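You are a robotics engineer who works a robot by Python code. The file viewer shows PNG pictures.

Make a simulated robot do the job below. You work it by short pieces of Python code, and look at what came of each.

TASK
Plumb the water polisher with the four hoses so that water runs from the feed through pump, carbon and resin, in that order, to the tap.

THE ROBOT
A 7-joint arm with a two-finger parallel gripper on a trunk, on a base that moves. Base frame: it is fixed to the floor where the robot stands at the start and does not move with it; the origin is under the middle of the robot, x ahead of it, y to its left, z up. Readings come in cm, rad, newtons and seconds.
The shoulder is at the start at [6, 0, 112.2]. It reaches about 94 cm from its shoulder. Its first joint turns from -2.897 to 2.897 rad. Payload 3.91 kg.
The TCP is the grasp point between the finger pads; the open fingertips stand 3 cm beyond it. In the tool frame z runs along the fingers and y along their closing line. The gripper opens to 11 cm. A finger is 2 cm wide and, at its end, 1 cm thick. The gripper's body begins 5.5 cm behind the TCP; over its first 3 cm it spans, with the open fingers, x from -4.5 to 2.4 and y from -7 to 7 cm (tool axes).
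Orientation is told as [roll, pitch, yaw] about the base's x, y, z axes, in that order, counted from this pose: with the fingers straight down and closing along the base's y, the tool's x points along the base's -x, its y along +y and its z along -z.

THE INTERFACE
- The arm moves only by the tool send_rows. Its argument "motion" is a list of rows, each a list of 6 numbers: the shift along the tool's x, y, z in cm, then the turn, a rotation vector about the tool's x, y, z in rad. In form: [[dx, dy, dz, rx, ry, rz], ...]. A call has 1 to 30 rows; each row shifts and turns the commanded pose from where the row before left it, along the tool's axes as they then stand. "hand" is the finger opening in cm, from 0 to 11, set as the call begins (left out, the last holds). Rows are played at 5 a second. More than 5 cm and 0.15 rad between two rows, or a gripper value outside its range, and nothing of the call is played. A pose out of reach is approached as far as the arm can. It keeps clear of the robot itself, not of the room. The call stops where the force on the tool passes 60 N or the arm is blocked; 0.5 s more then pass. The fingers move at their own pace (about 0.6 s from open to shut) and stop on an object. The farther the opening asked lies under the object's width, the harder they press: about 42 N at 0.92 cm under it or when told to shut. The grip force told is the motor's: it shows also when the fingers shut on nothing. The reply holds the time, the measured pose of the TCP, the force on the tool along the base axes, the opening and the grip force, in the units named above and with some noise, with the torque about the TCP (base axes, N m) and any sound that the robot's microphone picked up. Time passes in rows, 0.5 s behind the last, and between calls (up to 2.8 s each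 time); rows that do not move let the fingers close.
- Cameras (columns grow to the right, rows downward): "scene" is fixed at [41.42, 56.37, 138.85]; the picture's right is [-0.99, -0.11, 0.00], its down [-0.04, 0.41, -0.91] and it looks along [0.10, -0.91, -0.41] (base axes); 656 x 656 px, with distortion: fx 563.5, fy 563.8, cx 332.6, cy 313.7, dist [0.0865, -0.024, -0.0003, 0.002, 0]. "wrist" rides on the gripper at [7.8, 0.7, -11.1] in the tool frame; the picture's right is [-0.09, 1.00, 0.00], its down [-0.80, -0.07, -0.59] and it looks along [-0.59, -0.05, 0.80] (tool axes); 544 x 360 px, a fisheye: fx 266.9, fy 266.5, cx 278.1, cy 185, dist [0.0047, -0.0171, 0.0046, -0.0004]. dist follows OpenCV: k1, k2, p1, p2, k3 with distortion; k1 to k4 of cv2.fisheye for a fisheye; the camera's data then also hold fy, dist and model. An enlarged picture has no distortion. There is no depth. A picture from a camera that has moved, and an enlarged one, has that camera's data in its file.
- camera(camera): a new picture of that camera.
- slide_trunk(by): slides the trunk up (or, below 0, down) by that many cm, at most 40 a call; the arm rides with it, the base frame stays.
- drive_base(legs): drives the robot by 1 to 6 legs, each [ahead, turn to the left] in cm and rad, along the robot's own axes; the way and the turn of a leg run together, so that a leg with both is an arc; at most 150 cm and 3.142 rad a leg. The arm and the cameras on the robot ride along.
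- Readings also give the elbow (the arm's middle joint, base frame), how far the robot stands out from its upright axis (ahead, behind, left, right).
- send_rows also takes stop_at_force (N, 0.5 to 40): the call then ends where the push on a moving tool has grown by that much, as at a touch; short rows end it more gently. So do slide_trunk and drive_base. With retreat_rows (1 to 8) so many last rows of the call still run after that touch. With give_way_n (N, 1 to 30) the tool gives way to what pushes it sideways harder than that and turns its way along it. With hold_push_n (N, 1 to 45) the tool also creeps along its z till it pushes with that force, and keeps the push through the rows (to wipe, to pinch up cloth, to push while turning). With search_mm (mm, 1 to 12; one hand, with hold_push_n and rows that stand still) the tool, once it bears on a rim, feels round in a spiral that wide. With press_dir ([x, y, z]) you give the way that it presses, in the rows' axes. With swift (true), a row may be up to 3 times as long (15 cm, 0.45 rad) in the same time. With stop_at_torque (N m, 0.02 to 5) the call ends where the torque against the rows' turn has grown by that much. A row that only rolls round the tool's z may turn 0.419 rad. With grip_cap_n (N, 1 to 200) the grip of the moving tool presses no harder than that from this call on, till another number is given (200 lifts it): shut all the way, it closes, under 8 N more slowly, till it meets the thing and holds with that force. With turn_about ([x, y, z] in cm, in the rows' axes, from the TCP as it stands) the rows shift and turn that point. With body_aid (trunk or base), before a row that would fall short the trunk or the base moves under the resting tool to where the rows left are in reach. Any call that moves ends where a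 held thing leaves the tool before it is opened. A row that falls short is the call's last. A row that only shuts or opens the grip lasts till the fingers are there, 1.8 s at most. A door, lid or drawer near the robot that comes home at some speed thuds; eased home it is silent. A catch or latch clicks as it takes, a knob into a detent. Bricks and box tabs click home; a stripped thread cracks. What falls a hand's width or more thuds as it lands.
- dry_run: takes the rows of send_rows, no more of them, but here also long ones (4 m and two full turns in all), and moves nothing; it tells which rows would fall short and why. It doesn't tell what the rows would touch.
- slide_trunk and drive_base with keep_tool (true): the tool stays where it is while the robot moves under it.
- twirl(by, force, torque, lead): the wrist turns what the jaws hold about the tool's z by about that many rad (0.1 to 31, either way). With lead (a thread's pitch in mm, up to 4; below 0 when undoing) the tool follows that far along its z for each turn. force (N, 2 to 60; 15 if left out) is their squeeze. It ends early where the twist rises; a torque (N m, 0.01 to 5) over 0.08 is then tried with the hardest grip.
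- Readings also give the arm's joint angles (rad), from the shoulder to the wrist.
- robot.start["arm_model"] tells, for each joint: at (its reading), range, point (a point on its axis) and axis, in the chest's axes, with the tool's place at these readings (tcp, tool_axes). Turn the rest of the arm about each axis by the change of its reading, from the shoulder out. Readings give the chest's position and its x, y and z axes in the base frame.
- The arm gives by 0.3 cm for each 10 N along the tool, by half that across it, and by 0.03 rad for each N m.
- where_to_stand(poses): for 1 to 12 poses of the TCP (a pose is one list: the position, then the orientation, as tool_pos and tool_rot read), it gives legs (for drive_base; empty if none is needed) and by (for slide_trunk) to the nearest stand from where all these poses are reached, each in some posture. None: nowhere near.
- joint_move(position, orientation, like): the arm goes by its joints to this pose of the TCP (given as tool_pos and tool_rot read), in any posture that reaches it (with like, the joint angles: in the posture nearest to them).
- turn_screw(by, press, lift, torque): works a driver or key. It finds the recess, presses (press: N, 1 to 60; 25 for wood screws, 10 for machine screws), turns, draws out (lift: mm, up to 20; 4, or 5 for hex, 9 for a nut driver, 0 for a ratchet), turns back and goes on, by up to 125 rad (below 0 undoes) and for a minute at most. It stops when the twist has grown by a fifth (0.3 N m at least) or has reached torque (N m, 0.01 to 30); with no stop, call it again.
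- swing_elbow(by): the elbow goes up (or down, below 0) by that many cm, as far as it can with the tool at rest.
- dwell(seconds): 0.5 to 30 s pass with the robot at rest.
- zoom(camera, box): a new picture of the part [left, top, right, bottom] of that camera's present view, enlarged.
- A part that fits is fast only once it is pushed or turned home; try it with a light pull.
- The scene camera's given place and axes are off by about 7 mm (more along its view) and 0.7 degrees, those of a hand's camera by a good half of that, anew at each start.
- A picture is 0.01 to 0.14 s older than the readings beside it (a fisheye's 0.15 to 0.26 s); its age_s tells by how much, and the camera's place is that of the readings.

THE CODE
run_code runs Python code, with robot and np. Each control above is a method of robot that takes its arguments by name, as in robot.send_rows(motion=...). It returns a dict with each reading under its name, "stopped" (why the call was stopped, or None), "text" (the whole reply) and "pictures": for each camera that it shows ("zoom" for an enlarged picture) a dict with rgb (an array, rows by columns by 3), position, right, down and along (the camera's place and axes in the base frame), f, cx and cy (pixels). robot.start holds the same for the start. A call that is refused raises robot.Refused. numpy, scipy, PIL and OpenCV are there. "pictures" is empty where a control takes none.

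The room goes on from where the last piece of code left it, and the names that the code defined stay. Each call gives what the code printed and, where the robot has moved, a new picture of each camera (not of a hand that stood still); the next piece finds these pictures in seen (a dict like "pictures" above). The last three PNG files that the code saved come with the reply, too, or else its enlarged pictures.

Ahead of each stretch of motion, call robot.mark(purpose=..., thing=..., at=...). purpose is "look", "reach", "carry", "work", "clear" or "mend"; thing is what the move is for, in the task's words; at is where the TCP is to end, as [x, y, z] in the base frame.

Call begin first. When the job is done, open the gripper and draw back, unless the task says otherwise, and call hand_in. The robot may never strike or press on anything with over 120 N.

Request:
begin()

```text
The code runs in /workdir/runs/start0.
time: 0.0
tool_pos: [11.89, -41.66, 123.11]
tool_rot: [0.0, -0.001, -0.001]
wrist_force: [-0.4, 0.8, 0.1]
moment: [-0.06, 0.0, -0.01]
gripper_width: 10.98
grasp_force: 0.1
joint angles: [-0.536, -0.489, -1.56, 1.754, -0.494, 1.414, -0.939]
elbow: [-7.4, -12.39, 145.8]
trunk travel left (down, up): [-56.7, 4.3]
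robot x, y, heading: [0.39, -0.15, 0.0]
stands out: [25.0, 25.0, 25.8, 48.7]
chest position: [-0.04, 0.02, 112.19]
chest axes: [[1.0, 0.0, 0.0], [0.0, 1.0, 0.0001], [0.0, -0.0001, 1.0]]
at 0 s; pictures: scene, wrist
```

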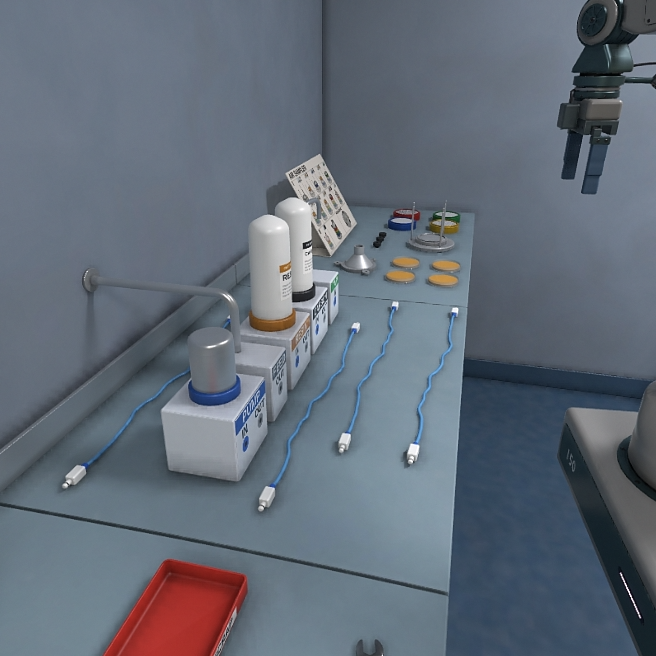

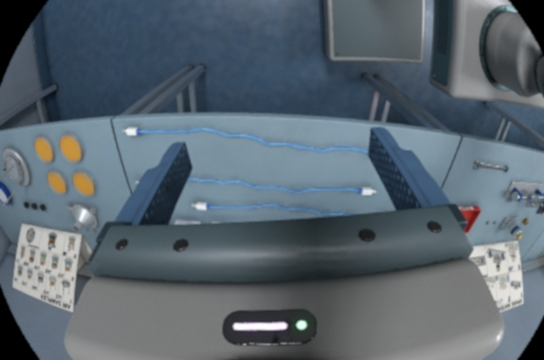

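```python
import numpy as np, json
from PIL import Image
s=robot.start
for k,v in s.items():
    if k!='pictures': print(k,v)
for c,p in s['pictures'].items():
    print(c,{k:(v if k!='rgb' else v.shape) for k,v in p.items()})
z1=robot.zoom(camera='scene',box=[150,180,370,490])
z2=robot.zoom(camera='scene',box=[220,350,330,460])
z3=robot.zoom(camera='scene',box=[260,260,370,370])
print({k:(v if k!='rgb' else v.shape) for k,v in z1['pictures']['zoom'].items()})
```

```text
stopped None
text time: 0.0
tool_pos: [11.89, -41.66, 123.11]
tool_rot: [0.0, -0.001, -0.001]
wrist_force: [-0.4, 0.8, 0.1]
moment: [-0.06, 0.0, -0.01]
gripper_width: 10.98
grasp_force: 0.1
joint angles: [-0.536, -0.489, -1.56, 1.754, -0.494, 1.414, -0.939]
elbow: [-7.4, -12.39, 145.8]
trunk travel left (down, up): [-56.7, 4.3]
robot x, y, heading: [0.39, -0.15, 0.0]
stands out: [25.0, 25.0, 25.8, 48.7]
chest position: [-0.04, 0.02, 112.19]
chest axes: [[1.0, 0.0, 0.0], [0.0, 1.0, 0.0001], [0.0, -0.0001, 1.0]]
time 0.0
tool_pos [11.89, -41.66, 123.11]
tool_rot [0.0, -0.001, -0.001]
wrist_force [-0.4, 0.8, 0.1]
moment [-0.06, 0.0, -0.01]
gripper_width 10.98
grasp_force 0.1
joint angles [-0.536, -0.489, -1.56, 1.754, -0.494, 1.414, -0.939]
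elbow [-7.4, -12.39, 145.8]
trunk travel left (down, up) [-56.7, 4.3]
robot x, y, heading [0.39, -0.15, 0.0]
stands out [25.0, 25.0, 25.8, 48.7]
chest position [-0.04, 0.02, 112.19]
chest axes [[1.0, 0.0, 0.0], [0.0, 1.0, 0.0001], [0.0, -0.0001, 1.0]]
arm_model {'at': [-0.53564, -0.48799, -1.55963, 1.75388, -0.49445, 1.41441, -0.93864], 'range': [[-2.86234, 2.86234], [-1.46608, 2.05949], [-2.56563, 2.56563], [0.03491, 2.56563], [-2.86234, 2.86234], [-2.00713, 2.00713], [-3.00197, 3.00197]], 'point': [[6.0, 0.01, -15.99], [6.0, 0.01, 0.01], [1.41, -2.72, 10.08], [-7.35, -12.32, 33.59], [-1.96, -22.72, 35.14], [11.93, -41.69, 31.43], [11.93, -41.69, 24.43]], 'axis': [[0.0, -0.0001, -1.0], [-0.5104, 0.8599, 0.0], [-0.4032, -0.2393, 0.8833], [0.7538, 0.4605, 0.4688], [0.5837, -0.797, -0.1556], [0.8068, 0.5909, 0.0], [0.0001, -0.0002, -1.0]], 'slides': [False, False, False, False, False, False, False], 'tcp': [11.93, -41.69, 10.93], 'tool_axes': [[-1.0, 0.0, -0.0001], [0.0, 1.0, -0.0002], [0.0001, -0.0002, -1.0]]}
scene {'position': array([ 41.42,  56.37, 138.85]), 'right': array([-0.9942, -0.1076,  0.    ]), 'down': array([-0.044 ,  0.407 , -0.9124]), 'along': array([ 0.0982, -0.9071, -0.4093]), 'f': 563.5, 'cx': 332.6, 'cy': 313.7, 'fy': 563.8, 'dist': array([ 0.0865, -0.024 , -0.0003,  0.002 ,  0.    ]), 'model': 'radial', 'age_s': 0.015, 'rgb': (656, 656, 3)}
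wrist {'position': array([  4.1 , -41.17, 134.14]), 'right': array([ 8.820e-02,  9.961e-01, -7.000e-04]), 'down': array([ 0.8003, -0.0704,  0.5954]), 'along': array([ 0.5931, -0.0531, -0.8034]), 'f': 266.9, 'cx': 278.1, 'cy': 185.0, 'fy': 266.5, 'dist': array([ 0.0047, -0.0171,  0.0046, -0.0004]), 'model': 'fisheye', 'age_s': 0.164, 'rgb': (360, 544, 3)}
{'position': array([ 41.42,  56.37, 138.85]), 'right': array([-0.9942, -0.1076,  0.    ]), 'down': array([-0.044 ,  0.407 , -0.9124]), 'along': array([ 0.0982, -0.9071, -0.4093]), 'f': 1201.5, 'cx': 481.4, 'cy': 283.3, 'age_s': 0.015, 'rgb': (656, 656, 3)}
at 0 s; pictures: 002_zoom.png, 003_zoom.png, 004_zoom.png
```

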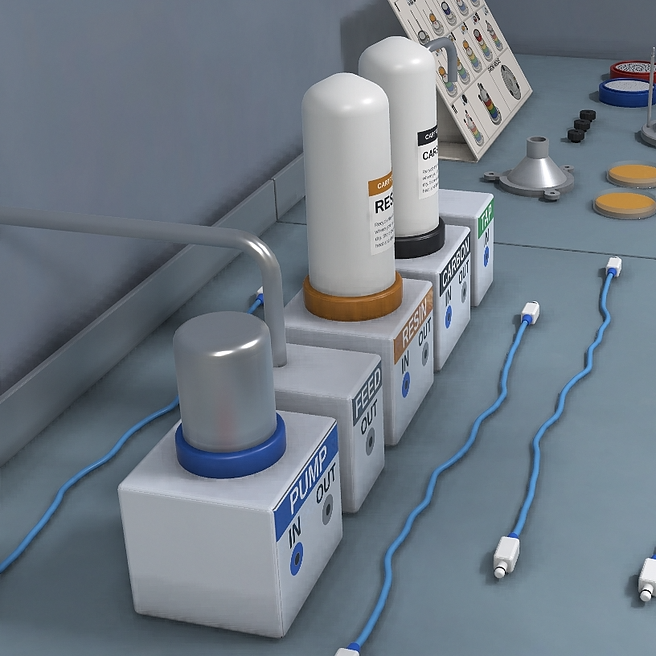

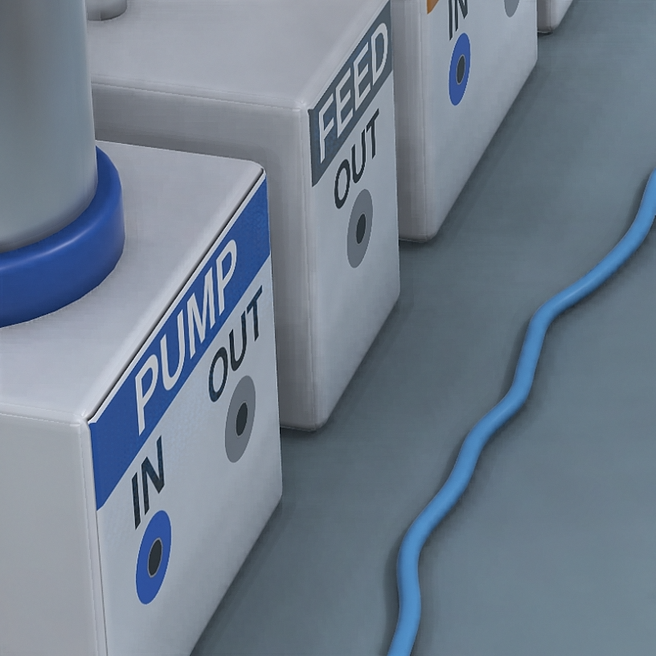

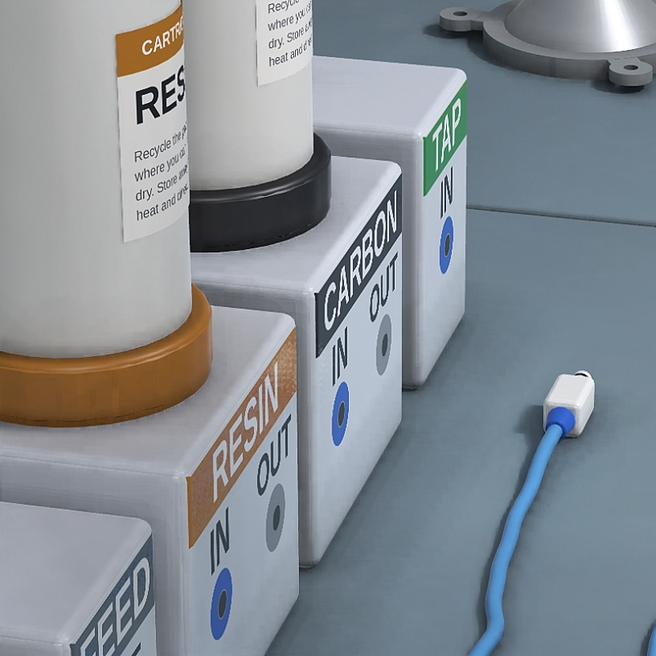

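```python
Z={}
def zm(name,cam,box):
    z=robot.zoom(camera=cam,box=box)['pictures']['zoom']; Z[name]=z; return z
zm('a','scene',[240,410,350,520]);zm('b','scene',[330,390,440,500]);zm('c','scene',[345,270,475,400])
```

```text
at 0 s; pictures: 005_zoom.png, 006_zoom.png, 007_zoom.png
```

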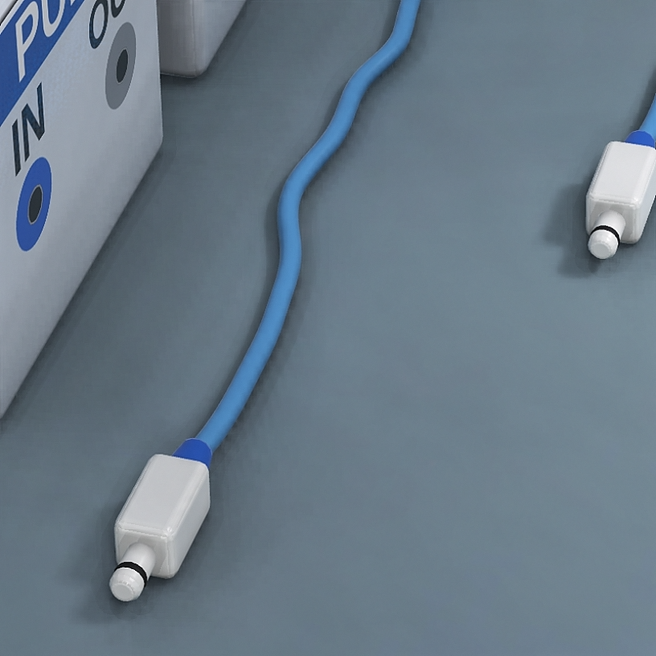

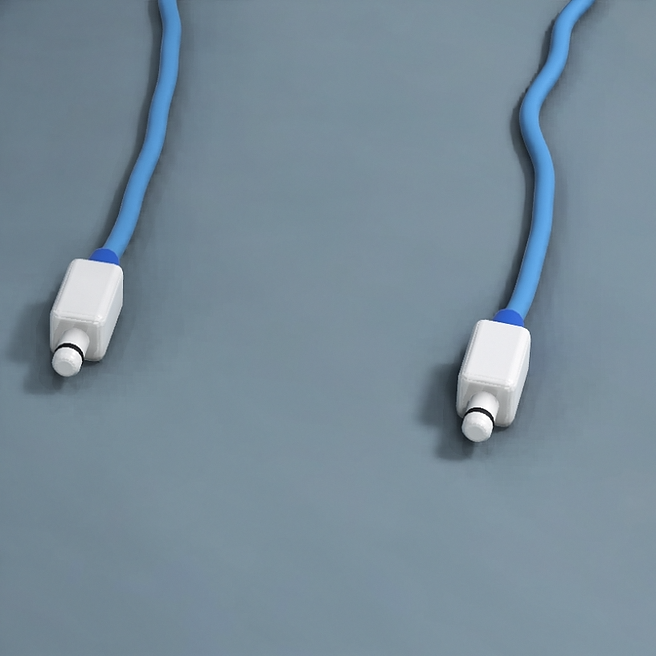

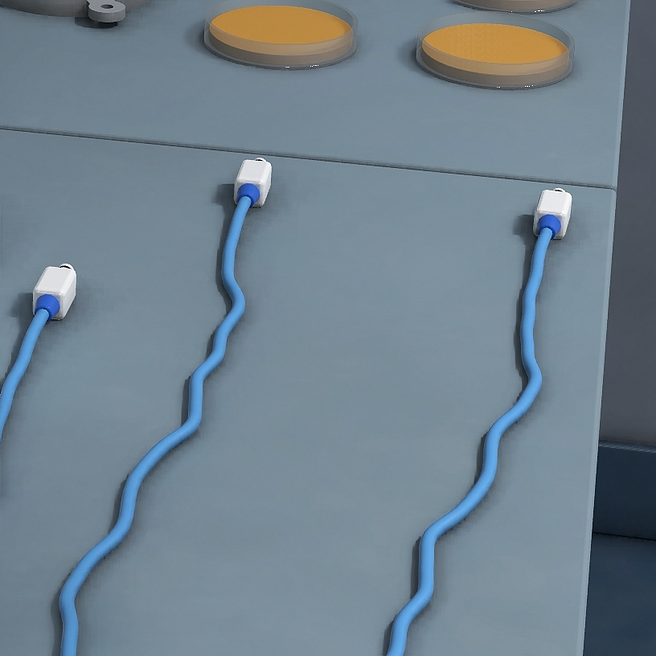

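```python
zm('d','scene',[40,400,150,510]);zm('e','scene',[170,270,280,380]);zm('f','wrist',[100,60,420,260])
```

```text
at 0 s; pictures: 008_zoom.png, 009_zoom.png, 010_zoom.png
```

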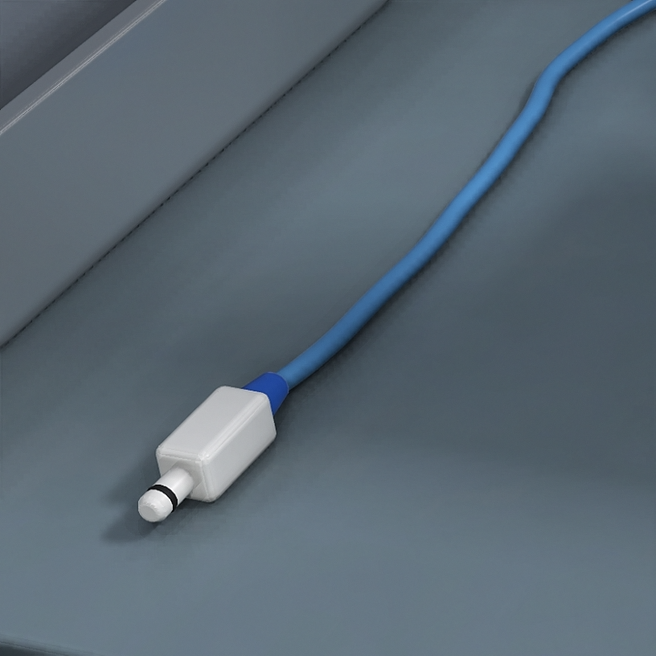

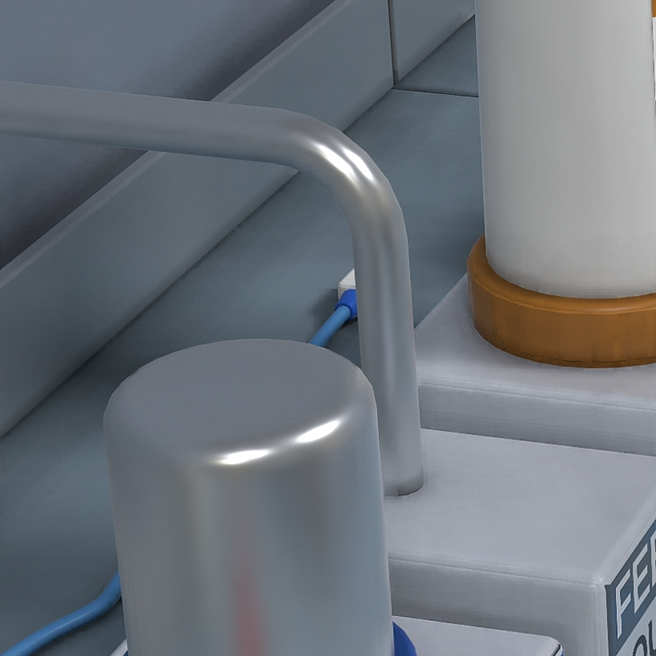

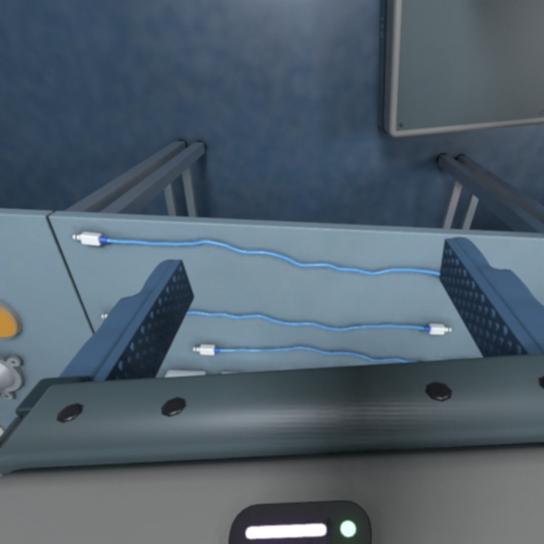

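```python
import cv2
from scipy.spatial.transform import Rotation as Rot
np.set_printoptions(precision=2,suppress=True,linewidth=150)
def ray(p,u,v):
    f=p['f'];fy=p.get('fy',f)
    if 'dist' in p and p.get('model') is not None:
        K=np.array([[f,0,p['cx']],[0,fy,p['cy']],[0,0,1.]])
        pt=np.array([[[u,v]]],float)
        if p['model']=='fisheye': x,y=cv2.fisheye.undistortPoints(pt,K,np.array(p['dist'],float))[0,0]
        else: x,y=cv2.undistortPoints(pt,K,np.array(p['dist'],float))[0,0]
    else: x,y=(u-p['cx'])/f,(v-p['cy'])/fy
    d=x*np.array(p['right'])+y*np.array(p['down'])+np.array(p['along'])
    return np.array(p['position'],float),d/np.linalg.norm(d)
def proj(p,X):
    X=np.atleast_2d(X)-p['position']
    c=np.stack([X@p['right'],X@p['down'],X@p['along']],1)
    f=p['f'];fy=p.get('fy',f)
    K=np.array([[f,0,p['cx']],[0,fy,p['cy']],[0,0,1.]])
    if 'dist' in p and p.get('model') is not None:
        if p['model']=='fisheye': return cv2.fisheye.projectPoints(c[None],np.zeros(3),np.zeros(3),K,np.array(p['dist'],float))[0][0]
        return cv2.projectPoints(c,np.zeros(3),np.zeros(3),K,np.array(p['dist'],float))[0][:,0]
    return np.stack([f*c[:,0]/c[:,2]+p['cx'],fy*c[:,1]/c[:,2]+p['cy']],1)
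def tri(*rs):
    A=np.zeros((3,3));b=np.zeros(3)
    for o,d in rs:
        M=np.eye(3)-np.outer(d,d);A+=M;b+=M@o
    X=np.linalg.solve(A,b)
    return X,[round(float(np.linalg.norm(np.cross(X-o,d))),2) for o,d in rs]
def onp(r,ax,val):
    o,d=r;return o+d*(val-o[ax])/d[ax]
print(tri(ray(Z['f'],90,239),ray(Z['c'],553,212)))
print(tri(ray(Z['f'],437,329),ray(Z['b'],87,308)))
print(tri(ray(Z['f'],207,350),ray(Z['c'],55,292)))
print(tri(ray(Z['f'],48,212),ray(Z['c'],616,187)))
Z['u']=z1['pictures']['zoom'];Z['p1']=z2['pictures']['zoom'];Z['p2']=z3['pictures']['zoom']
```

```text
(array([ 24.67, -79.15,  79.78]), [0.12, 0.12])
(array([ 47.86, -21.41,  80.4 ]), [0.04, 0.04])
(array([ 49.25, -66.36,  80.15]), [0.19, 0.19])
(array([ 20.51, -84.7 ,  78.7 ]), [0.27, 0.27])
at 0 s; pictures: none, as the robot has not moved
```

```python
H=79.2
S=robot.start['pictures']['scene']
pl={'A-':('c',553,212),'B-':('c',252,182),'C-':('c',55,292),'B+':('b',87,308),'A+':('b',494,370),'C+':('a',163,515),'D+':('d',217,443),'D-':('e',352,288)}
for k,(n,u,v) in pl.items(): print(k,onp(ray(Z[n],u,v),2,H+0.9))
print('edge',[onp(ray(S,u,v),2,H) for u,v in [(447,595),(467,307),(475,213)]])
print('seam',[onp(ray(S,u,v),2,H) for u,v in [(447,595),(3,504),(467,307),(340,296)]])
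print('back',[onp(ray(S,u,v),2,H) for u,v in [(3,488),(237,285)]])
print('pump',[onp(ray(Z['u'],u,v),2,H) for u,v in [(134,614),(283,639),(343,539)]])
print('feed',[onp(ray(Z['p1'],u,v),2,H) for u,v in [(320,431),(400,298)]])
print('resin',[onp(ray(Z['p1'],u,v),2,H) for u,v in [(431,241),(537,63)]],onp(ray(Z['p2'],298,598),2,H))
print('carbon',[onp(ray(Z['p2'],u,v),2,H) for u,v in [(313,567),(401,420)]])
print('tap',[onp(ray(Z['p2'],u,v),2,H) for u,v in [(417,390),(464,314)]])
```

```text
A- [ 24.68 -78.23  80.1 ]
B- [ 39.88 -80.44  80.1 ]
C- [ 49.12 -66.15  80.1 ]
B+ [ 47.86 -21.76  80.1 ]
A+ [ 36.47 -20.2   80.1 ]
C+ [58.04 -7.49 80.1 ]
D+ [88.27 -9.45 80.1 ]
D- [ 80.86 -68.26  80.1 ]
edge [array([33.04,  5.43, 79.2 ]), array([ 20.92, -83.93,  79.2 ]), array([   7.04, -185.79,   79.2 ])]
seam [array([33.04,  5.43, 79.2 ]), array([96.08, -3.64, 79.2 ]), array([ 20.92, -83.93,  79.2 ]), array([ 54.98, -88.  ,  79.2 ])]
back [array([98.22, -6.78, 79.2 ]), array([ 85.6 , -93.11,  79.2 ])]
pump [array([ 75.16, -12.63,  79.2 ]), array([ 63.31, -11.13,  79.2 ]), array([ 61.52, -23.5 ,  79.2 ])]
feed [array([ 61.18, -27.12,  79.2 ]), array([ 60.1 , -34.63,  79.2 ])]
resin [array([ 59.7 , -38.15,  79.2 ]), array([ 57.95, -50.62,  79.2 ])] [ 57.96 -50.59  79.2 ]
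carbon [array([ 57.75, -53.01,  79.2 ]), array([ 55.95, -65.82,  79.2 ])]
tap [array([ 55.62, -68.72,  79.2 ]), array([ 54.45, -76.61,  79.2 ])]
at 0 s; pictures: none, as the robot has not moved
```

```python
ang=np.radians(-7.85)
n_=np.array([np.cos(ang),np.sin(ang),0]);t_=np.array([-np.sin(ang),np.cos(ang),0]);z_=np.array([0,0,1.])
B=np.stack([n_,t_,z_],1)
def tob(X): return np.asarray(X)@B
def frb(x): return B@np.asarray(x,float)
def onb(r,ax,val):
    o,d=r;return onp((tob(o),tob(d)),ax,val)
ports={'PI':('p1',154,557),'PO':('p1',240,419),'FO':('p1',360,228),'RI':('p2',221,604),'RO':('p2',276,517),'CI':('p2',341,414),'CO':('p2',384,345),'TI':('p2',446,245)}
for k,(n,u,v) in ports.items(): print(k,onb(ray(Z[n],u,v),0,64.2))
for nm,(n,u,v) in {'pump top':('p1',88,420),'pump top2':('p1',265,168),'pumpbot':('u',283,639),'pumpbot2':('u',343,539),'feedtop':('p1',308,108),'taptop':('p2',466,72),'tapbot':('p2',464,314)}.items(): print(nm,onb(ray(Z[n],u,v),0,64.2))
zm('g','scene',[500,0,656,200]);zm('h','wrist',[130,0,544,200]);zm('i','scene',[440,370,656,656]);
```

```text
PI [64.2  -5.73 83.92]
PO [ 64.2  -12.11  83.97]
FO [ 64.2  -22.49  84.  ]
RI [ 64.2  -32.76  84.04]
RO [ 64.2  -39.26  84.04]
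CI [ 64.2  -47.85  84.04]
CO [ 64.2  -54.16  84.08]
TI [ 64.2  -64.32  84.17]
pump top [64.2  -2.5  90.43]
pump top2 [ 64.2  -15.04  90.42]
pumpbot [64.2  -2.3  79.27]
pumpbot2 [ 64.2  -14.99  79.11]
feedtop [ 64.2  -18.6   90.38]
taptop [ 64.2  -67.78  90.62]
tapbot [ 64.2  -67.6   79.59]
at 0 s; pictures: 011_zoom.png, 012_zoom.png, 013_zoom.png
```

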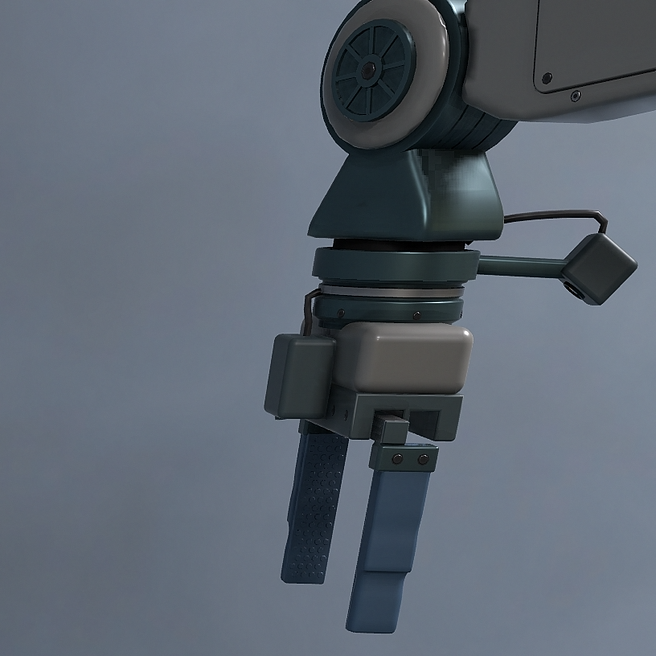

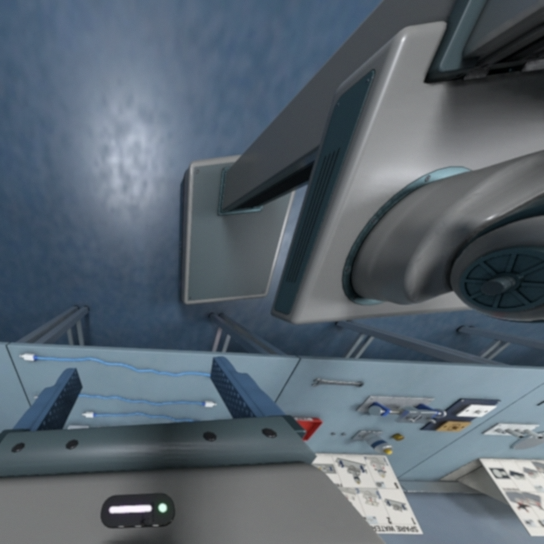

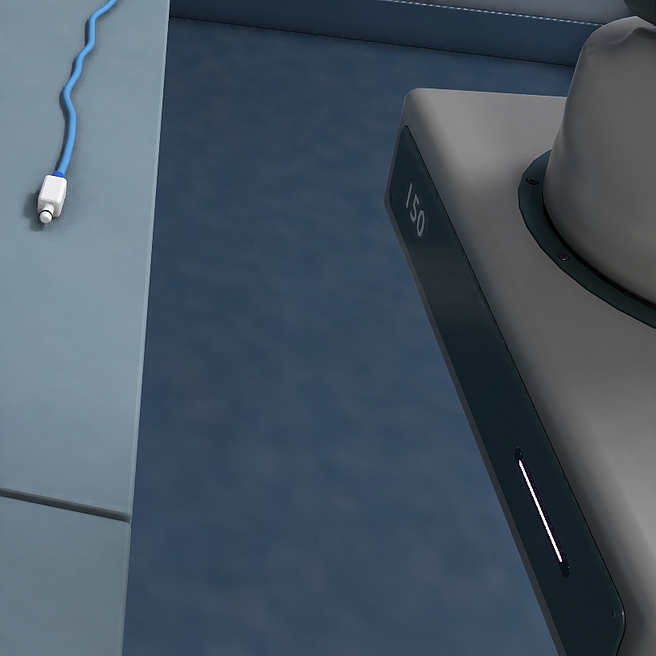

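```python
from PIL import ImageDraw
R0=np.diag([-1.,1,-1])
def Rof(rpy): return Rot.from_euler('xyz',rpy).as_matrix()@R0
def rpyof(R): return Rot.from_matrix(R@R0.T).as_euler('xyz')
def boxedges(lo,hi):
    c=np.array([[x,y,z] for x in (lo[0],hi[0]) for y in (lo[1],hi[1]) for z in (lo[2],hi[2])],float)
    return [(c[i],c[j]) for i in range(8) for j in range(i+1,8) if bin(i^j).count('1')==1]
def draw(p,segs,fn,sc=1,pts=None):
    im=Image.fromarray(p['rgb']).resize((int(p['rgb'].shape[1]*sc),int(p['rgb'].shape[0]*sc)),Image.LANCZOS);d=ImageDraw.Draw(im)
    for s_ in segs:
        q=(proj(p,np.linspace(s_[0],s_[1],6))+0.5)*sc-0.5
        d.line([tuple(x) for x in q],fill=s_[2] if len(s_)>2 else (255,0,0),width=1)
    if pts is not None:
        for q in (proj(p,np.array(pts))+0.5)*sc-0.5: d.ellipse([q[0]-2,q[1]-2,q[0]+2,q[1]+2],outline=(255,255,0))
    im.save(fn)
P0=np.array(s['tool_pos']);Rs=Rof(s['tool_rot'])
segs=[]
for lo,hi in [((-2.3,-5,-8.5),(2.3,5,-5.5)),((-1,5.5,-5.5),(1,6.5,3)),((-1,-6.5,-5.5),(1,-5.5,3)),((-4.5,-2,-10),(-2.3,2,-5.8))]:
    segs+=[(P0+Rs@a,P0+Rs@b) for a,b in boxedges(lo,hi)]
draw(Z['g'],segs,'o1.png',1.5,[P0+Rs@np.array([7.8,.7,-11.1]),P0+Rs@np.array([0,0,-20.5])])
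print('chest top corner',tri(ray(Z['i'],412,92),ray(Z['h'],293,319)))
print('chest bottom corner',tri(ray(Z['i'],387,205),ray(Z['h'],272,314)))
for z in (20,25,30,35): print(z,onp(ray(Z['h'],185,304),2,z),onp(ray(Z['h'],190,164),2,z),onp(ray(Z['h'],268,295),2,z))
print('legs',[onb(ray(Z['h'],u,v),2,0) for u,v in [(213,316),(85,308),(220,315),(80,308)]])
print('legs',[onb(ray(Z['f'],u,v),2,0) for u,v in [(440,158),(460,157),(184,143),(202,145)]])
```

```text
chest top corner (array([ 16.19, -12.71,  94.91]), [0.32, 0.32])
chest bottom corner (array([ 16.74, -12.27,  87.09]), [0.09, 0.09])
20 [ 25.01 -20.52  20.  ] [-24.96 -20.61  20.  ] [24.54 23.84 20.  ]
25 [ 24.09 -21.42  25.  ] [-23.69 -21.51  25.  ] [23.64 20.99 25.  ]
30 [ 23.18 -22.32  30.  ] [-22.41 -22.41  30.  ] [22.75 18.14 30.  ]
35 [ 22.26 -23.23  35.  ] [-21.14 -23.31  35.  ] [21.85 15.3  35.  ]
legs [array([37.03,  7.3 ,  0.  ]), array([ 36.27, -78.07,   0.  ]), array([36.18, 11.82,  0.  ]), array([ 36.43, -81.35,   0.  ])]
legs [array([36.48,  5.36,  0.  ]), array([35.82, 12.24,  0.  ]), array([ 36.03, -83.05,   0.  ]), array([ 36.36, -77.  ,   0.  ])]
at 0 s; pictures: o1.png
```

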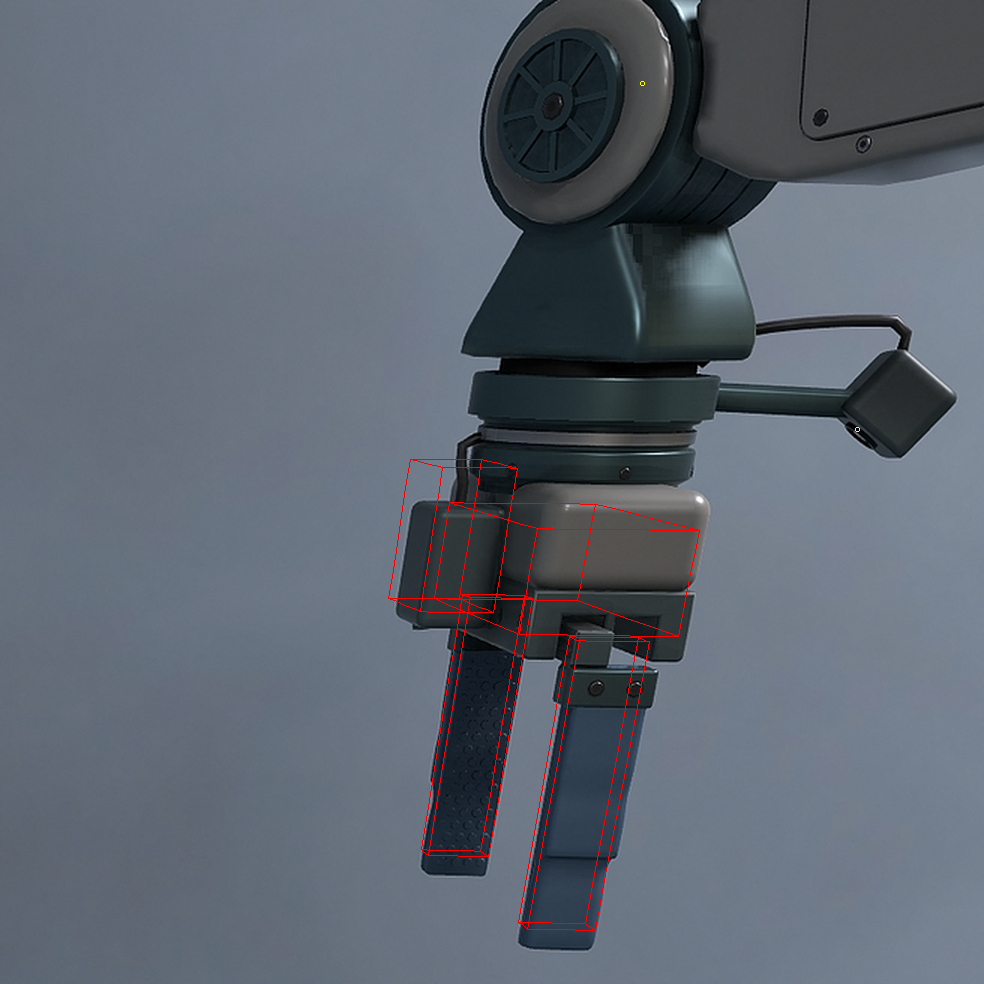

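```python
for nm,(n,pts) in {'C+':('a',[(152,454),(209,464),(168,541),(116,529)]),'B+':('b',[(72,259),(122,265),(103,321),(51,314)]),'A+':('b',[(478,319),(530,328),(513,387),(459,378)]),'D+':('d',[(222,385),(268,394),(203,461),(157,449)])}.items():
    q=np.array([onb(ray(Z[n],u,v),2,H+1.8) for u,v in pts]);d=(q[2]+q[3]-q[0]-q[1])/2
    print(nm,q.mean(0),'len',np.linalg.norm(d),'w',np.linalg.norm(q[0]-q[1]),np.linalg.norm(q[2]-q[3]),'yaw',np.degrees(np.arctan2(d[1],d[0])))
for nm,(n,p1,p2) in {'C+':('a',(126,586),(198,448)),'B+':('b',(66,363),(107,254)),'A+':('b',(477,428),(511,315)),'D+':('d',(152,508),(279,383))}.items():
    a,b=onb(ray(Z[n],*p1),2,H+.9),onb(ray(Z[n],*p2),2,H+.9);d=a-b
    print(nm,a,b,np.linalg.norm(d),np.degrees(np.arctan2(d[1],d[0])))
W=s['pictures']['wrist']
def totool(r,P,R): o,d=r;return (R.T@(o-P),R.T@d)
print('rail',[onp(totool(ray(W,u,v),P0,Rs),2,-5.5) for u,v in [(107,226),(452,206)]])
zm('j','wrist',[310,0,450,140]);zm('k','wrist',[140,40,240,140]);
```

```text
C+ [58.4   0.84 81.  ] len 2.759613061218379 w 1.503631855231639 1.3687982432047776 yaw 90.11356619559734
B+ [ 50.31 -14.68  81.  ] len 2.6287894418397073 w 1.4440110653054348 1.4719456829474338 yaw 90.58540106119825
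A+ [ 38.86 -14.62  81.  ] len 2.7009683705436616 w 1.4434958843264867 1.459587035503674 yaw 86.24669797782389
D+ [88.51  2.91 81.  ] len 2.634264892962412 w 1.3926647614636574 1.4342377672113533 yaw 90.23231526940155
C+ [58.55  3.03 80.1 ] [58.49 -2.   80.1 ] 5.0297468529487555 89.38322255138924
B+ [ 50.39 -12.47  80.1 ] [ 50.39 -17.64  80.1 ] 5.172925269953912 89.9725864164226
A+ [ 39.04 -12.45  80.1 ] [ 38.71 -17.61  80.1 ] 5.170771813779823 86.31897514412209
D+ [88.75  5.24 80.1 ] [88.66  0.21 80.1 ] 5.040358951949922 89.02078659868916
rail [array([ 2.43, -6.02, -5.5 ]), array([ 2.36,  5.68, -5.5 ])]
at 0 s; pictures: 014_zoom.png, 015_zoom.png
```

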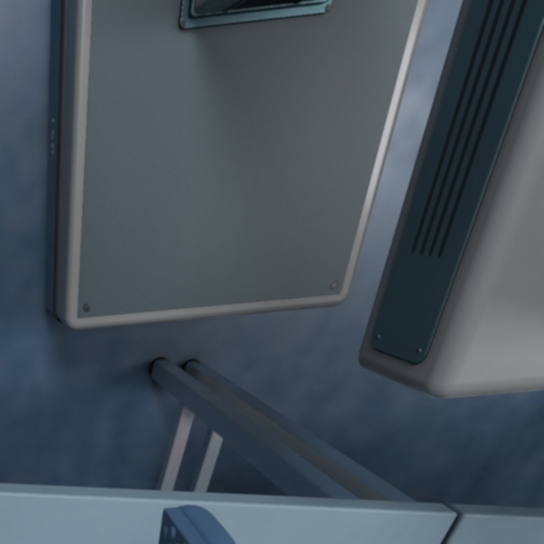

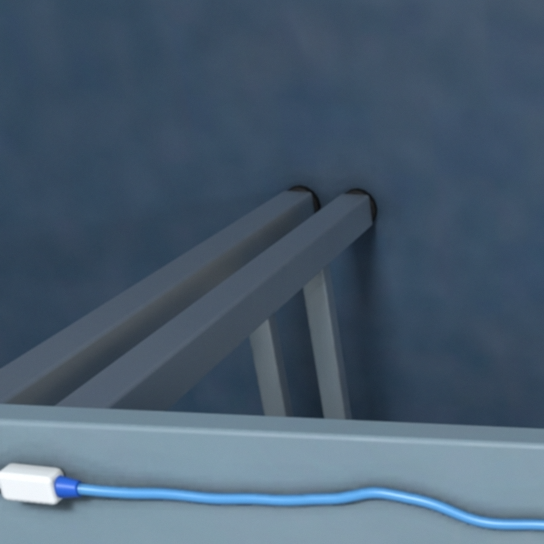

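```python
print([onb(ray(Z['j'],u,v),2,0) for u,v in [(161,369),(194,370)]],[onb(ray(Z['k'],u,v),2,0) for u,v in [(302,203),(359,207)]])
for z in (18,20,22,25): print(z,onp(ray(Z['j'],66,329),2,z),onp(ray(Z['j'],345,303),2,z))
print('lowcorner',onp(ray(Z['j'],54,318),2,5))
am=s['arm_model'];AT=np.array(am['at']);PT=np.array(am['point']);AX=np.array(am['axis']);AX/=np.linalg.norm(AX,axis=1)[:,None];RG=np.array(am['range'])
def fk(q):
    R=np.eye(3);p=np.zeros(3);pts=[];axs=[]
    for i in range(7):
        pts.append(R@PT[i]+p);axs.append(R@AX[i])
        Ri=Rot.from_rotvec(AX[i]*(q[i]-AT[i])).as_matrix()
        p=R@(PT[i]-Ri@PT[i])+p;R=R@Ri
    return R@np.array(am['tcp'])+p,R@np.array(am['tool_axes']).T,np.array(pts),np.array(axs)
def ik(P,R,q0,it=80):
    q=np.array(q0,float)
    for _ in range(it):
        p,r,pts,axs=fk(q)
        e=np.r_[(P-p)/30,Rot.from_matrix(R@r.T).as_rotvec()]
        if np.linalg.norm(e)<1e-4:break
        J=np.vstack([np.cross(axs,p-pts).T/30,axs.T])
        dq=J.T@np.linalg.solve(J@J.T+1e-3*np.eye(6),e)
        dq*=min(1,0.3/np.abs(dq).max());q=np.clip(q+dq,RG[:,0],RG[:,1])
    return q,np.linalg.norm(e)
TILT=np.radians(30)
def Rg(yaw,tilt=TILT,lean=0):
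    # yaw: nipple direction in bench frame (deg); lean: roll about plug axis (deg)
    return B@Rot.from_euler('z',yaw,degrees=True).as_matrix()@Rot.from_euler('x',lean,degrees=True).as_matrix()@Rot.from_euler('y',-tilt).as_matrix()@R0
def tcp(cb,R,d=2.7): return frb(cb)-R[:,2]*d
print(Rg(0)[:,2],Rg(90,lean=10)[:,2])
poses={'D+':((88.7,2.6,80.1),Rg(90)),'C+':((58.5,.6,80.1),Rg(90)),'C-':((57.7,-58.9,80.1),Rg(-90)),'B+':((50.4,-15,80.1),Rg(90)),'B-':((50.5,-74.3,80.1),Rg(-90)),'A+':((38.9,-15,80.1),Rg(86)),'A-':((35.1,-74.2,80.1),Rg(-90)),'PI':((62.6,-5.7,84),Rg(0)),'FO':((57,-22.5,84),Rg(0)),'TI':((62.6,-64.3,84),Rg(0))}
L=[list(tcp(c,R))+list(rpyof(R)) for c,R in poses.values()]
print(robot.where_to_stand(poses=L)['text'])
print(robot.where_to_stand(poses=L[:1])['text'])
print(robot.where_to_stand(poses=L[1:])['text'])
```

```text
[array([36.97,  6.67,  0.  ]), array([36.84, 13.27,  0.  ])] [array([ 36.67, -84.02,   0.  ]), array([ 36.78, -77.58,   0.  ])]
18 [ 25.37 -20.66  18.  ] [25.52 24.29 18.  ]
20 [ 25.   -21.02  20.  ] [25.15 23.16 20.  ]
22 [ 24.63 -21.37  22.  ] [24.78 22.04 22.  ]
25 [ 24.08 -21.9   25.  ] [24.23 20.35 25.  ]
lowcorner [ 25.72 -20.62   5.  ]
[ 0.5  -0.07 -0.87] [-0.08  0.52 -0.85]
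legs: [[0.0, -0.927], [37.5, 0.0], [0.0, 0.927]]
by: -40.0
legs: [[0.0, -0.785], [42.43, 0.0], [0.0, 0.785]]
by: 0.0
legs: [[0.0, -1.571], [30.0, 0.0], [0.0, 1.571]]
by: 0.0
at 0 s; pictures: scene, wrist
```

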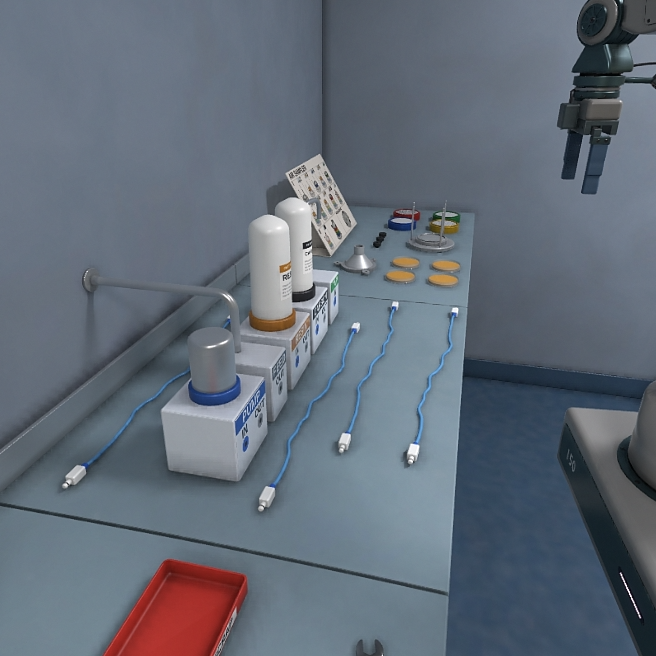

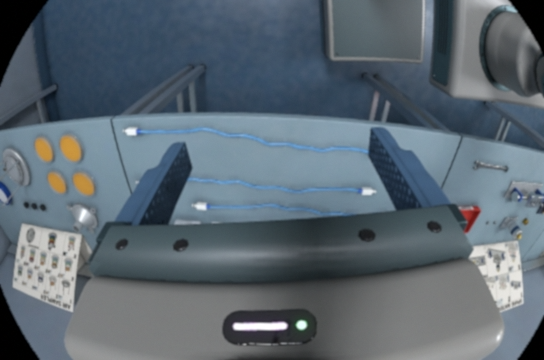

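```python
def rows_to(P,R,way):
    rows=[]
    for P2,R2 in way:
        rows.append(list(map(float,np.r_[R.T@(P2-P),Rot.from_matrix(R.T@R2).as_rotvec()])));P,R=P2,R2
    return rows
def local(P,R,cb,hd):
    Rz=B@Rot.from_euler('z',hd,degrees=True).as_matrix();c=frb([cb[0],cb[1],0])
    return Rz.T@(P-c),Rz.T@R
def G(c,yaw,dz=0,tilt=TILT):
    R=Rg(yaw,tilt);return tcp(np.array(c)+[0,0,dz],R),R
st=((7.1,-9.9),-45)
arc=[G((25,-55,115),-30,0,.2),G((50,-28,105),20)]
seqs={'C':[G((58.5,.6,80.1),90,8),G((58.5,.6,80.1),90),G((57,-12,84),0),G((62.6,-12,84),0),G((55,-40,92),-45),G((57.7,-58.9,80.1),-90),G((57,-48,84),0),G((62.6,-48,84),0)],
'B':[G((50.4,-15,80.1),90,8),G((50.4,-15,80.1),90),G((57,-33,84),0),G((50.5,-74.3,80.1),-90),G((62.6,-54,84),0)],
'A':[G((38.9,-15,80.1),86,8),G((38.9,-15,80.1),86),G((57,-39,84),0),G((35.1,-74.2,80.1),-90),G((62.6,-64.3,84),0)]}
for k,sq in seqs.items():
    way=[local(P,R,*st) for P,R in arc+sq]
    print(k,robot.dry_run(motion=rows_to(P0,Rs,way))['text'])
st2=((17.7,-20.5),-45)
way=[local(P,R,*st2) for P,R in [G((35,-65,115),-30,0,.2),G((60,-38,105),20),G((62,0,105),70),G((88.7,2.6,80.1),90,10),G((88.7,2.6,80.1),90),G((80,6,110),90),G((57,-5.7,84),0),G((57,-22.5,84),0)]]
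print(robot.dry_run(motion=rows_to(P0,Rs,way))['text'])
```

```text
C every row is in reach
B every row is in reach
A every row is in reach
would fall short: row 7, 8 (row 7: the arm would meet the robot's body; short by 5.4 cm and 0.227 rad; the last pose is in reach with the trunk moved by -25.0 cm; with body_aid the robot looks for a place from which the rows are in reach)
at 0 s; pictures: scene, wrist
```

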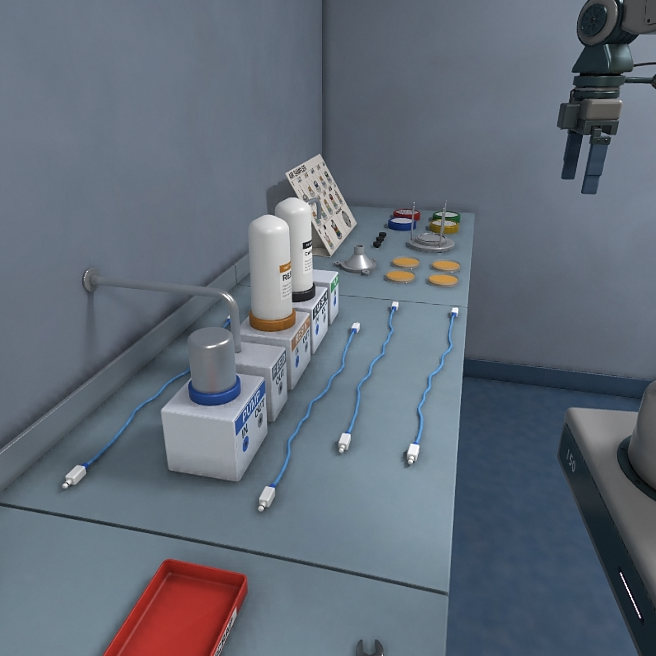

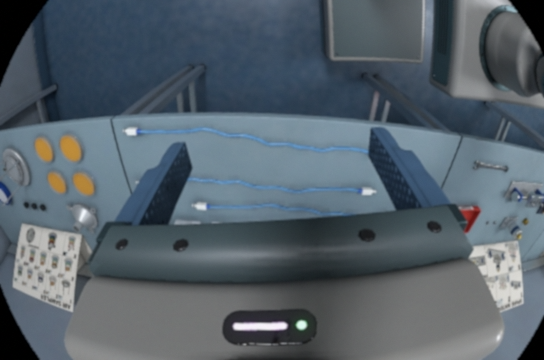

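```python
LOG=[]
def rec(r,tag=''):
    global cur
    cur=r;P=np.array(r['tool_pos']);R=Rof(r['tool_rot'])
    LOG.append(dict(tag=tag,P=P,R=R,pics=r.get('pictures',{}),w=r['gripper_width']))
    Rb=B.T@R
    print(tag,'t',r['time'],'tip',tob(P+R[:,2]*2.7),'yaw %.1f tilt %.1f'%(np.degrees(np.arctan2(-Rb[0,1],Rb[1,1])),np.degrees(np.arccos(-Rb[2,2]))),'F',tob(r['wrist_force']),'w',r['gripper_width'],'g',r['grasp_force'],'stop',r['stopped'],[l for l in r['text'].split('\n') if 'sound' in l.lower() or 'click' in l.lower() or 'short' in l.lower()])
    return r
robot.mark(purpose='reach',thing='first hose (pump to carbon)',at=list(map(float,G((57.5,.6,80.1),90)[0])))
r=rec(robot.drive_base(legs=[[-5,-0.922],[16,0]]),'drive')
print(r['text'])
```

```text
drive t 3.9 tip [-14.61 -47.51 120.42] yaw -45.3 tilt 0.0 F [-0.97  0.47  0.3 ] w 10.98 g 0.1 stop None []
time: 3.9
tool_pos: [-20.96, -45.07, 123.12]
tool_rot: [0.0, 0.0, -0.927]
wrist_force: [-0.9, 0.6, 0.3]
moment: [-0.01, -0.05, 0.01]
gripper_width: 10.98
grasp_force: 0.1
joint angles: [-0.536, -0.489, -1.56, 1.756, -0.496, 1.414, -0.939]
elbow: [-8.82, -12.21, 145.61]
trunk travel left (down, up): [-56.7, 4.3]
robot x, y, heading: [5.13, -10.61, -0.925]
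stands out: [25.0, 25.5, 25.8, 48.7]
chest position: [5.2, -10.59, 112.17]
chest axes: [[0.6016, -0.7988, 0.0008], [0.7988, 0.6016, 0.0001], [-0.0005, 0.0006, 1.0]]
at 4 s; pictures: scene, wrist
```

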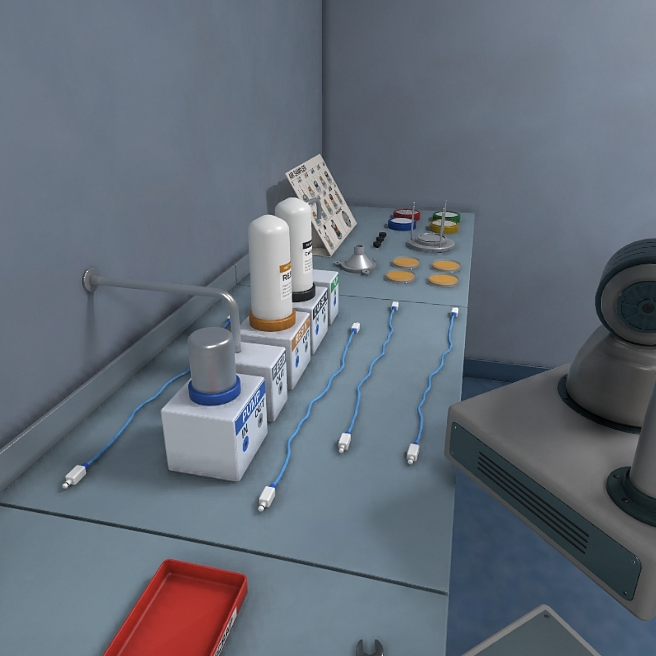

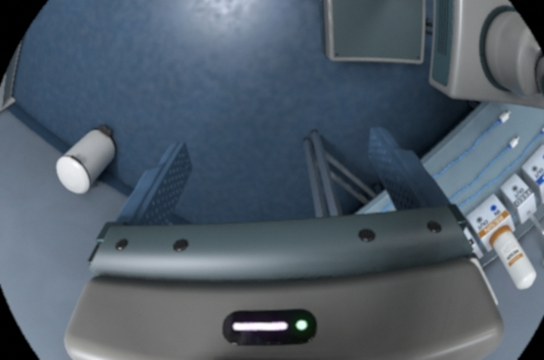

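```python
from scipy.interpolate import CubicSpline,PchipInterpolator
DT=2.7
def state():
    P=np.array(cur['tool_pos']);R=Rof(cur['tool_rot'])
    M=B.T@R@R0.T
    yaw,ny,lean=Rot.from_matrix(M).as_euler('ZYX',degrees=True)
    return np.r_[tob(P+R[:,2]*DT),yaw,-ny,lean],P,R
def pose(w):
    R=B@Rot.from_euler('ZYX',[w[3],-w[4],w[5]],degrees=True).as_matrix()@R0
    return frb(w[:3])-R[:,2]*DT,R
def plan(ws,v=4.0,wv=0.13,ease=2.0,tail=0,start=None):
    w0,P,R=state()
    if start is not None: w0=np.array(start,float);P,R=pose(w0)
    W=[w0]+[np.array(list(w)+[30,0][len(w)-4:],float) for w in ws];W=np.array(W)
    d=np.array([max(np.linalg.norm(b[:3]-a[:3])/v,np.radians(np.linalg.norm(b[3:]-a[3:]))/wv,1e-3) for a,b in zip(W[:-1],W[1:])])
    u=np.r_[0,np.cumsum(d)];f=PchipInterpolator(u,W)
    uu=np.linspace(0,u[-1],400);ps=[pose(w) for w in f(uu)]
    c=np.r_[0,np.cumsum([max(np.linalg.norm(b[0]-a[0])/v,Rot.from_matrix(a[1].T@b[1]).magnitude()/wv) for a,b in zip(ps[:-1],ps[1:])])]
    N=max(2,int(np.ceil(c[-1]+ease)))
    sp=np.array([min(1,(i+.6)/ease,(N-i-.4)/ease) if ease>0 else 1 for i in range(N)]);
    while c[-1]/sp.sum()>1.08:
        N+=1;sp=np.array([min(1,(i+.6)/ease,(N-i-.4)/ease) for i in range(N)])
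    cc=np.cumsum(sp)/sp.sum()*c[-1]
    WW=f(np.interp(cc,c,uu))
    rows=rows_to(P,R,[pose(w) for w in WW])+[[0.]*6]*tail
    return rows,WW
def go(ws,tag='',hand=None,v=4.0,wv=0.13,ease=2.0,tail=0,start=None,**kw):
    rows,WW=plan(ws,v,wv,ease,tail,start)
    assert len(rows)<=30,len(rows)
    if hand is not None: kw['hand']=hand
    return rec(robot.send_rows(motion=rows,**kw),tag)
print(state()[0])
ws=[(18,-57,114,-25,15),(47,-33,97,8,30)]
rows,WW=plan(ws);print(len(rows),robot.dry_run(motion=rows)['text'])
r=go(ws,'way1')
zm('w1a','wrist',[130,40,430,240]);
```

```text
[-14.61 -47.51 120.42 -45.26  -0.     0.  ]
22 every row is in reach
way1 t 8.7 tip [ 47.17 -33.07  96.93] yaw 8.2 tilt 29.7 F [ 0.13  0.52 -0.8 ] w 10.98 g 0.2 stop None []
at 9 s; pictures: scene, wrist, 029_zoom.png
```

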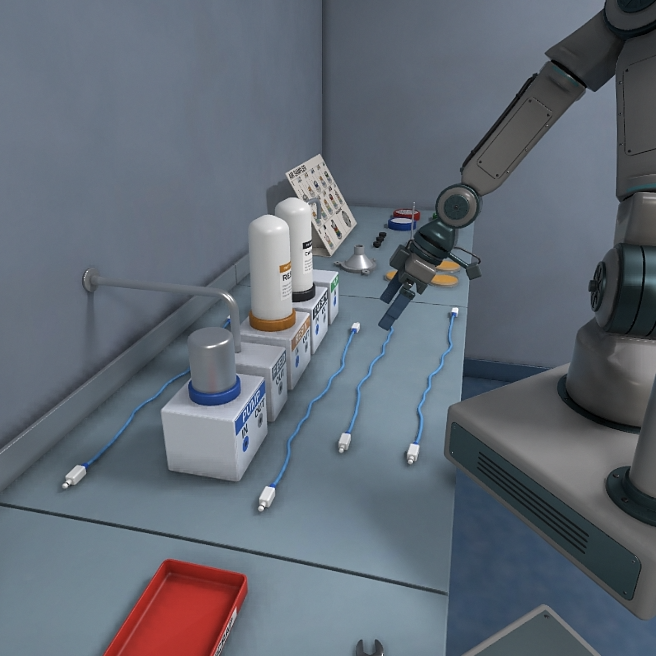

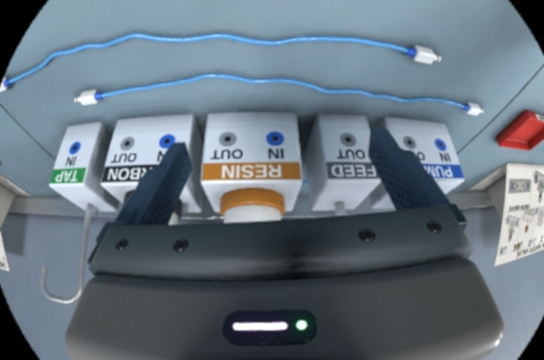

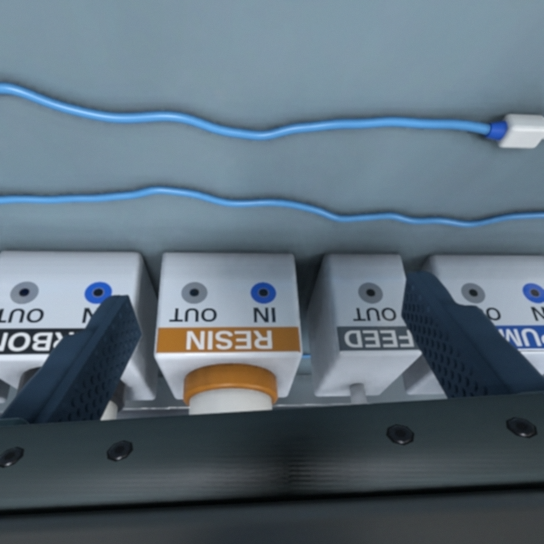

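```python
from scipy import ndimage as ndi
PB={'PI':-5.73,'PO':-12.11,'FO':-22.49,'RI':-32.76,'RO':-39.26,'CI':-47.85,'CO':-54.16,'TI':-64.32}
PORT={k:np.array([64.2,b,84.0]) for k,b in PB.items()}
OBS=[]  # (name, cam, o, d, P, R)
def zat(cam,Xb,half,base=None):
    p=base or (S if cam=='scene' else LOG[-1]['pics']['wrist'])
    u,v=proj(p,frb(Xb))[0];h,w=p['rgb'].shape[:2]
    u=int(np.clip(round(u),half,w-half));v=int(np.clip(round(v),half,h-half))
    return robot.zoom(camera=cam,box=[u-half,v-half,u+half,v+half])['pictures']['zoom']
def dark(z,Xb,rad=45):
    g=ndi.gaussian_filter(z['rgb'].astype(float).max(2),1.5);u,v=proj(z,frb(Xb))[0]
    yy,xx=np.mgrid[:g.shape[0],:g.shape[1]];m=(xx-u)**2+(yy-v)**2<rad**2
    gs=ndi.gaussian_filter(g,3);i=np.argmin(np.where(m,gs,999));y0,x0=np.unravel_index(i,g.shape)
    lab,_=ndi.label(g<g[y0,x0]+28);mm=ndi.binary_fill_holes(lab==lab[y0,x0])
    return xx[mm].mean(),yy[mm].mean(),mm.sum()
def sheet(items,fn,hs=70,sc=2,cols=4):
    rows=(len(items)+cols-1)//cols;im=Image.new('RGB',(cols*2*hs*sc,rows*2*hs*sc))
    for i,(z,u,v,nm) in enumerate(items):
        x0,y0=int(u)-hs,int(v)-hs;c=Image.fromarray(z['rgb']).crop((x0,y0,x0+2*hs,y0+2*hs)).resize((2*hs*sc,2*hs*sc),Image.LANCZOS)
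        d=ImageDraw.Draw(c);x,y=(u-x0+.5)*sc,(v-y0+.5)*sc;d.line([x-5,y,x+5,y],fill='red');d.line([x,y-5,x,y+5],fill='red');d.text((3,3),nm,fill='yellow')
        im.paste(c,((i%cols)*2*hs*sc,(i//cols)*2*hs*sc))
    im.save(fn)
def addobs(nm,cam,z,u,v):
    o,d=ray(z,u,v);OBS.append((nm,cam,o,d,LOG[-1]['P'],LOG[-1]['R'],len(LOG)-1))
it=[];its=[]
for k in PORT:
    z=zat('wrist',PORT[k],45);u,v,a=dark(z,PORT[k]);it.append((z,u,v,k))
    zs=zat('scene',PORT[k],55);us,vs,a2=dark(zs,PORT[k],12);its.append((zs,us,vs,k))
    X,e=tri(ray(z,u,v),ray(zs,us,vs));print(k,a,a2,tob(X),e)
sheet(it,'o1.png');sheet(its,'o2.png')
```

```text
Traceback (most recent call last):
  File "code13", line 28, in <module>
    z=zat('wrist',PORT[k],45);u,v,a=dark(z,PORT[k]);it.append((z,u,v,k))
  File "code13", line 7, in zat
    p=base or (S if cam=='scene' else LOG[-1]['pics']['wrist'])
                                      ~~~~~~~~~~~~~~~^^^^^^^^^
KeyError: 'wrist'
at 9 s; pictures: none, as the robot has not moved
```

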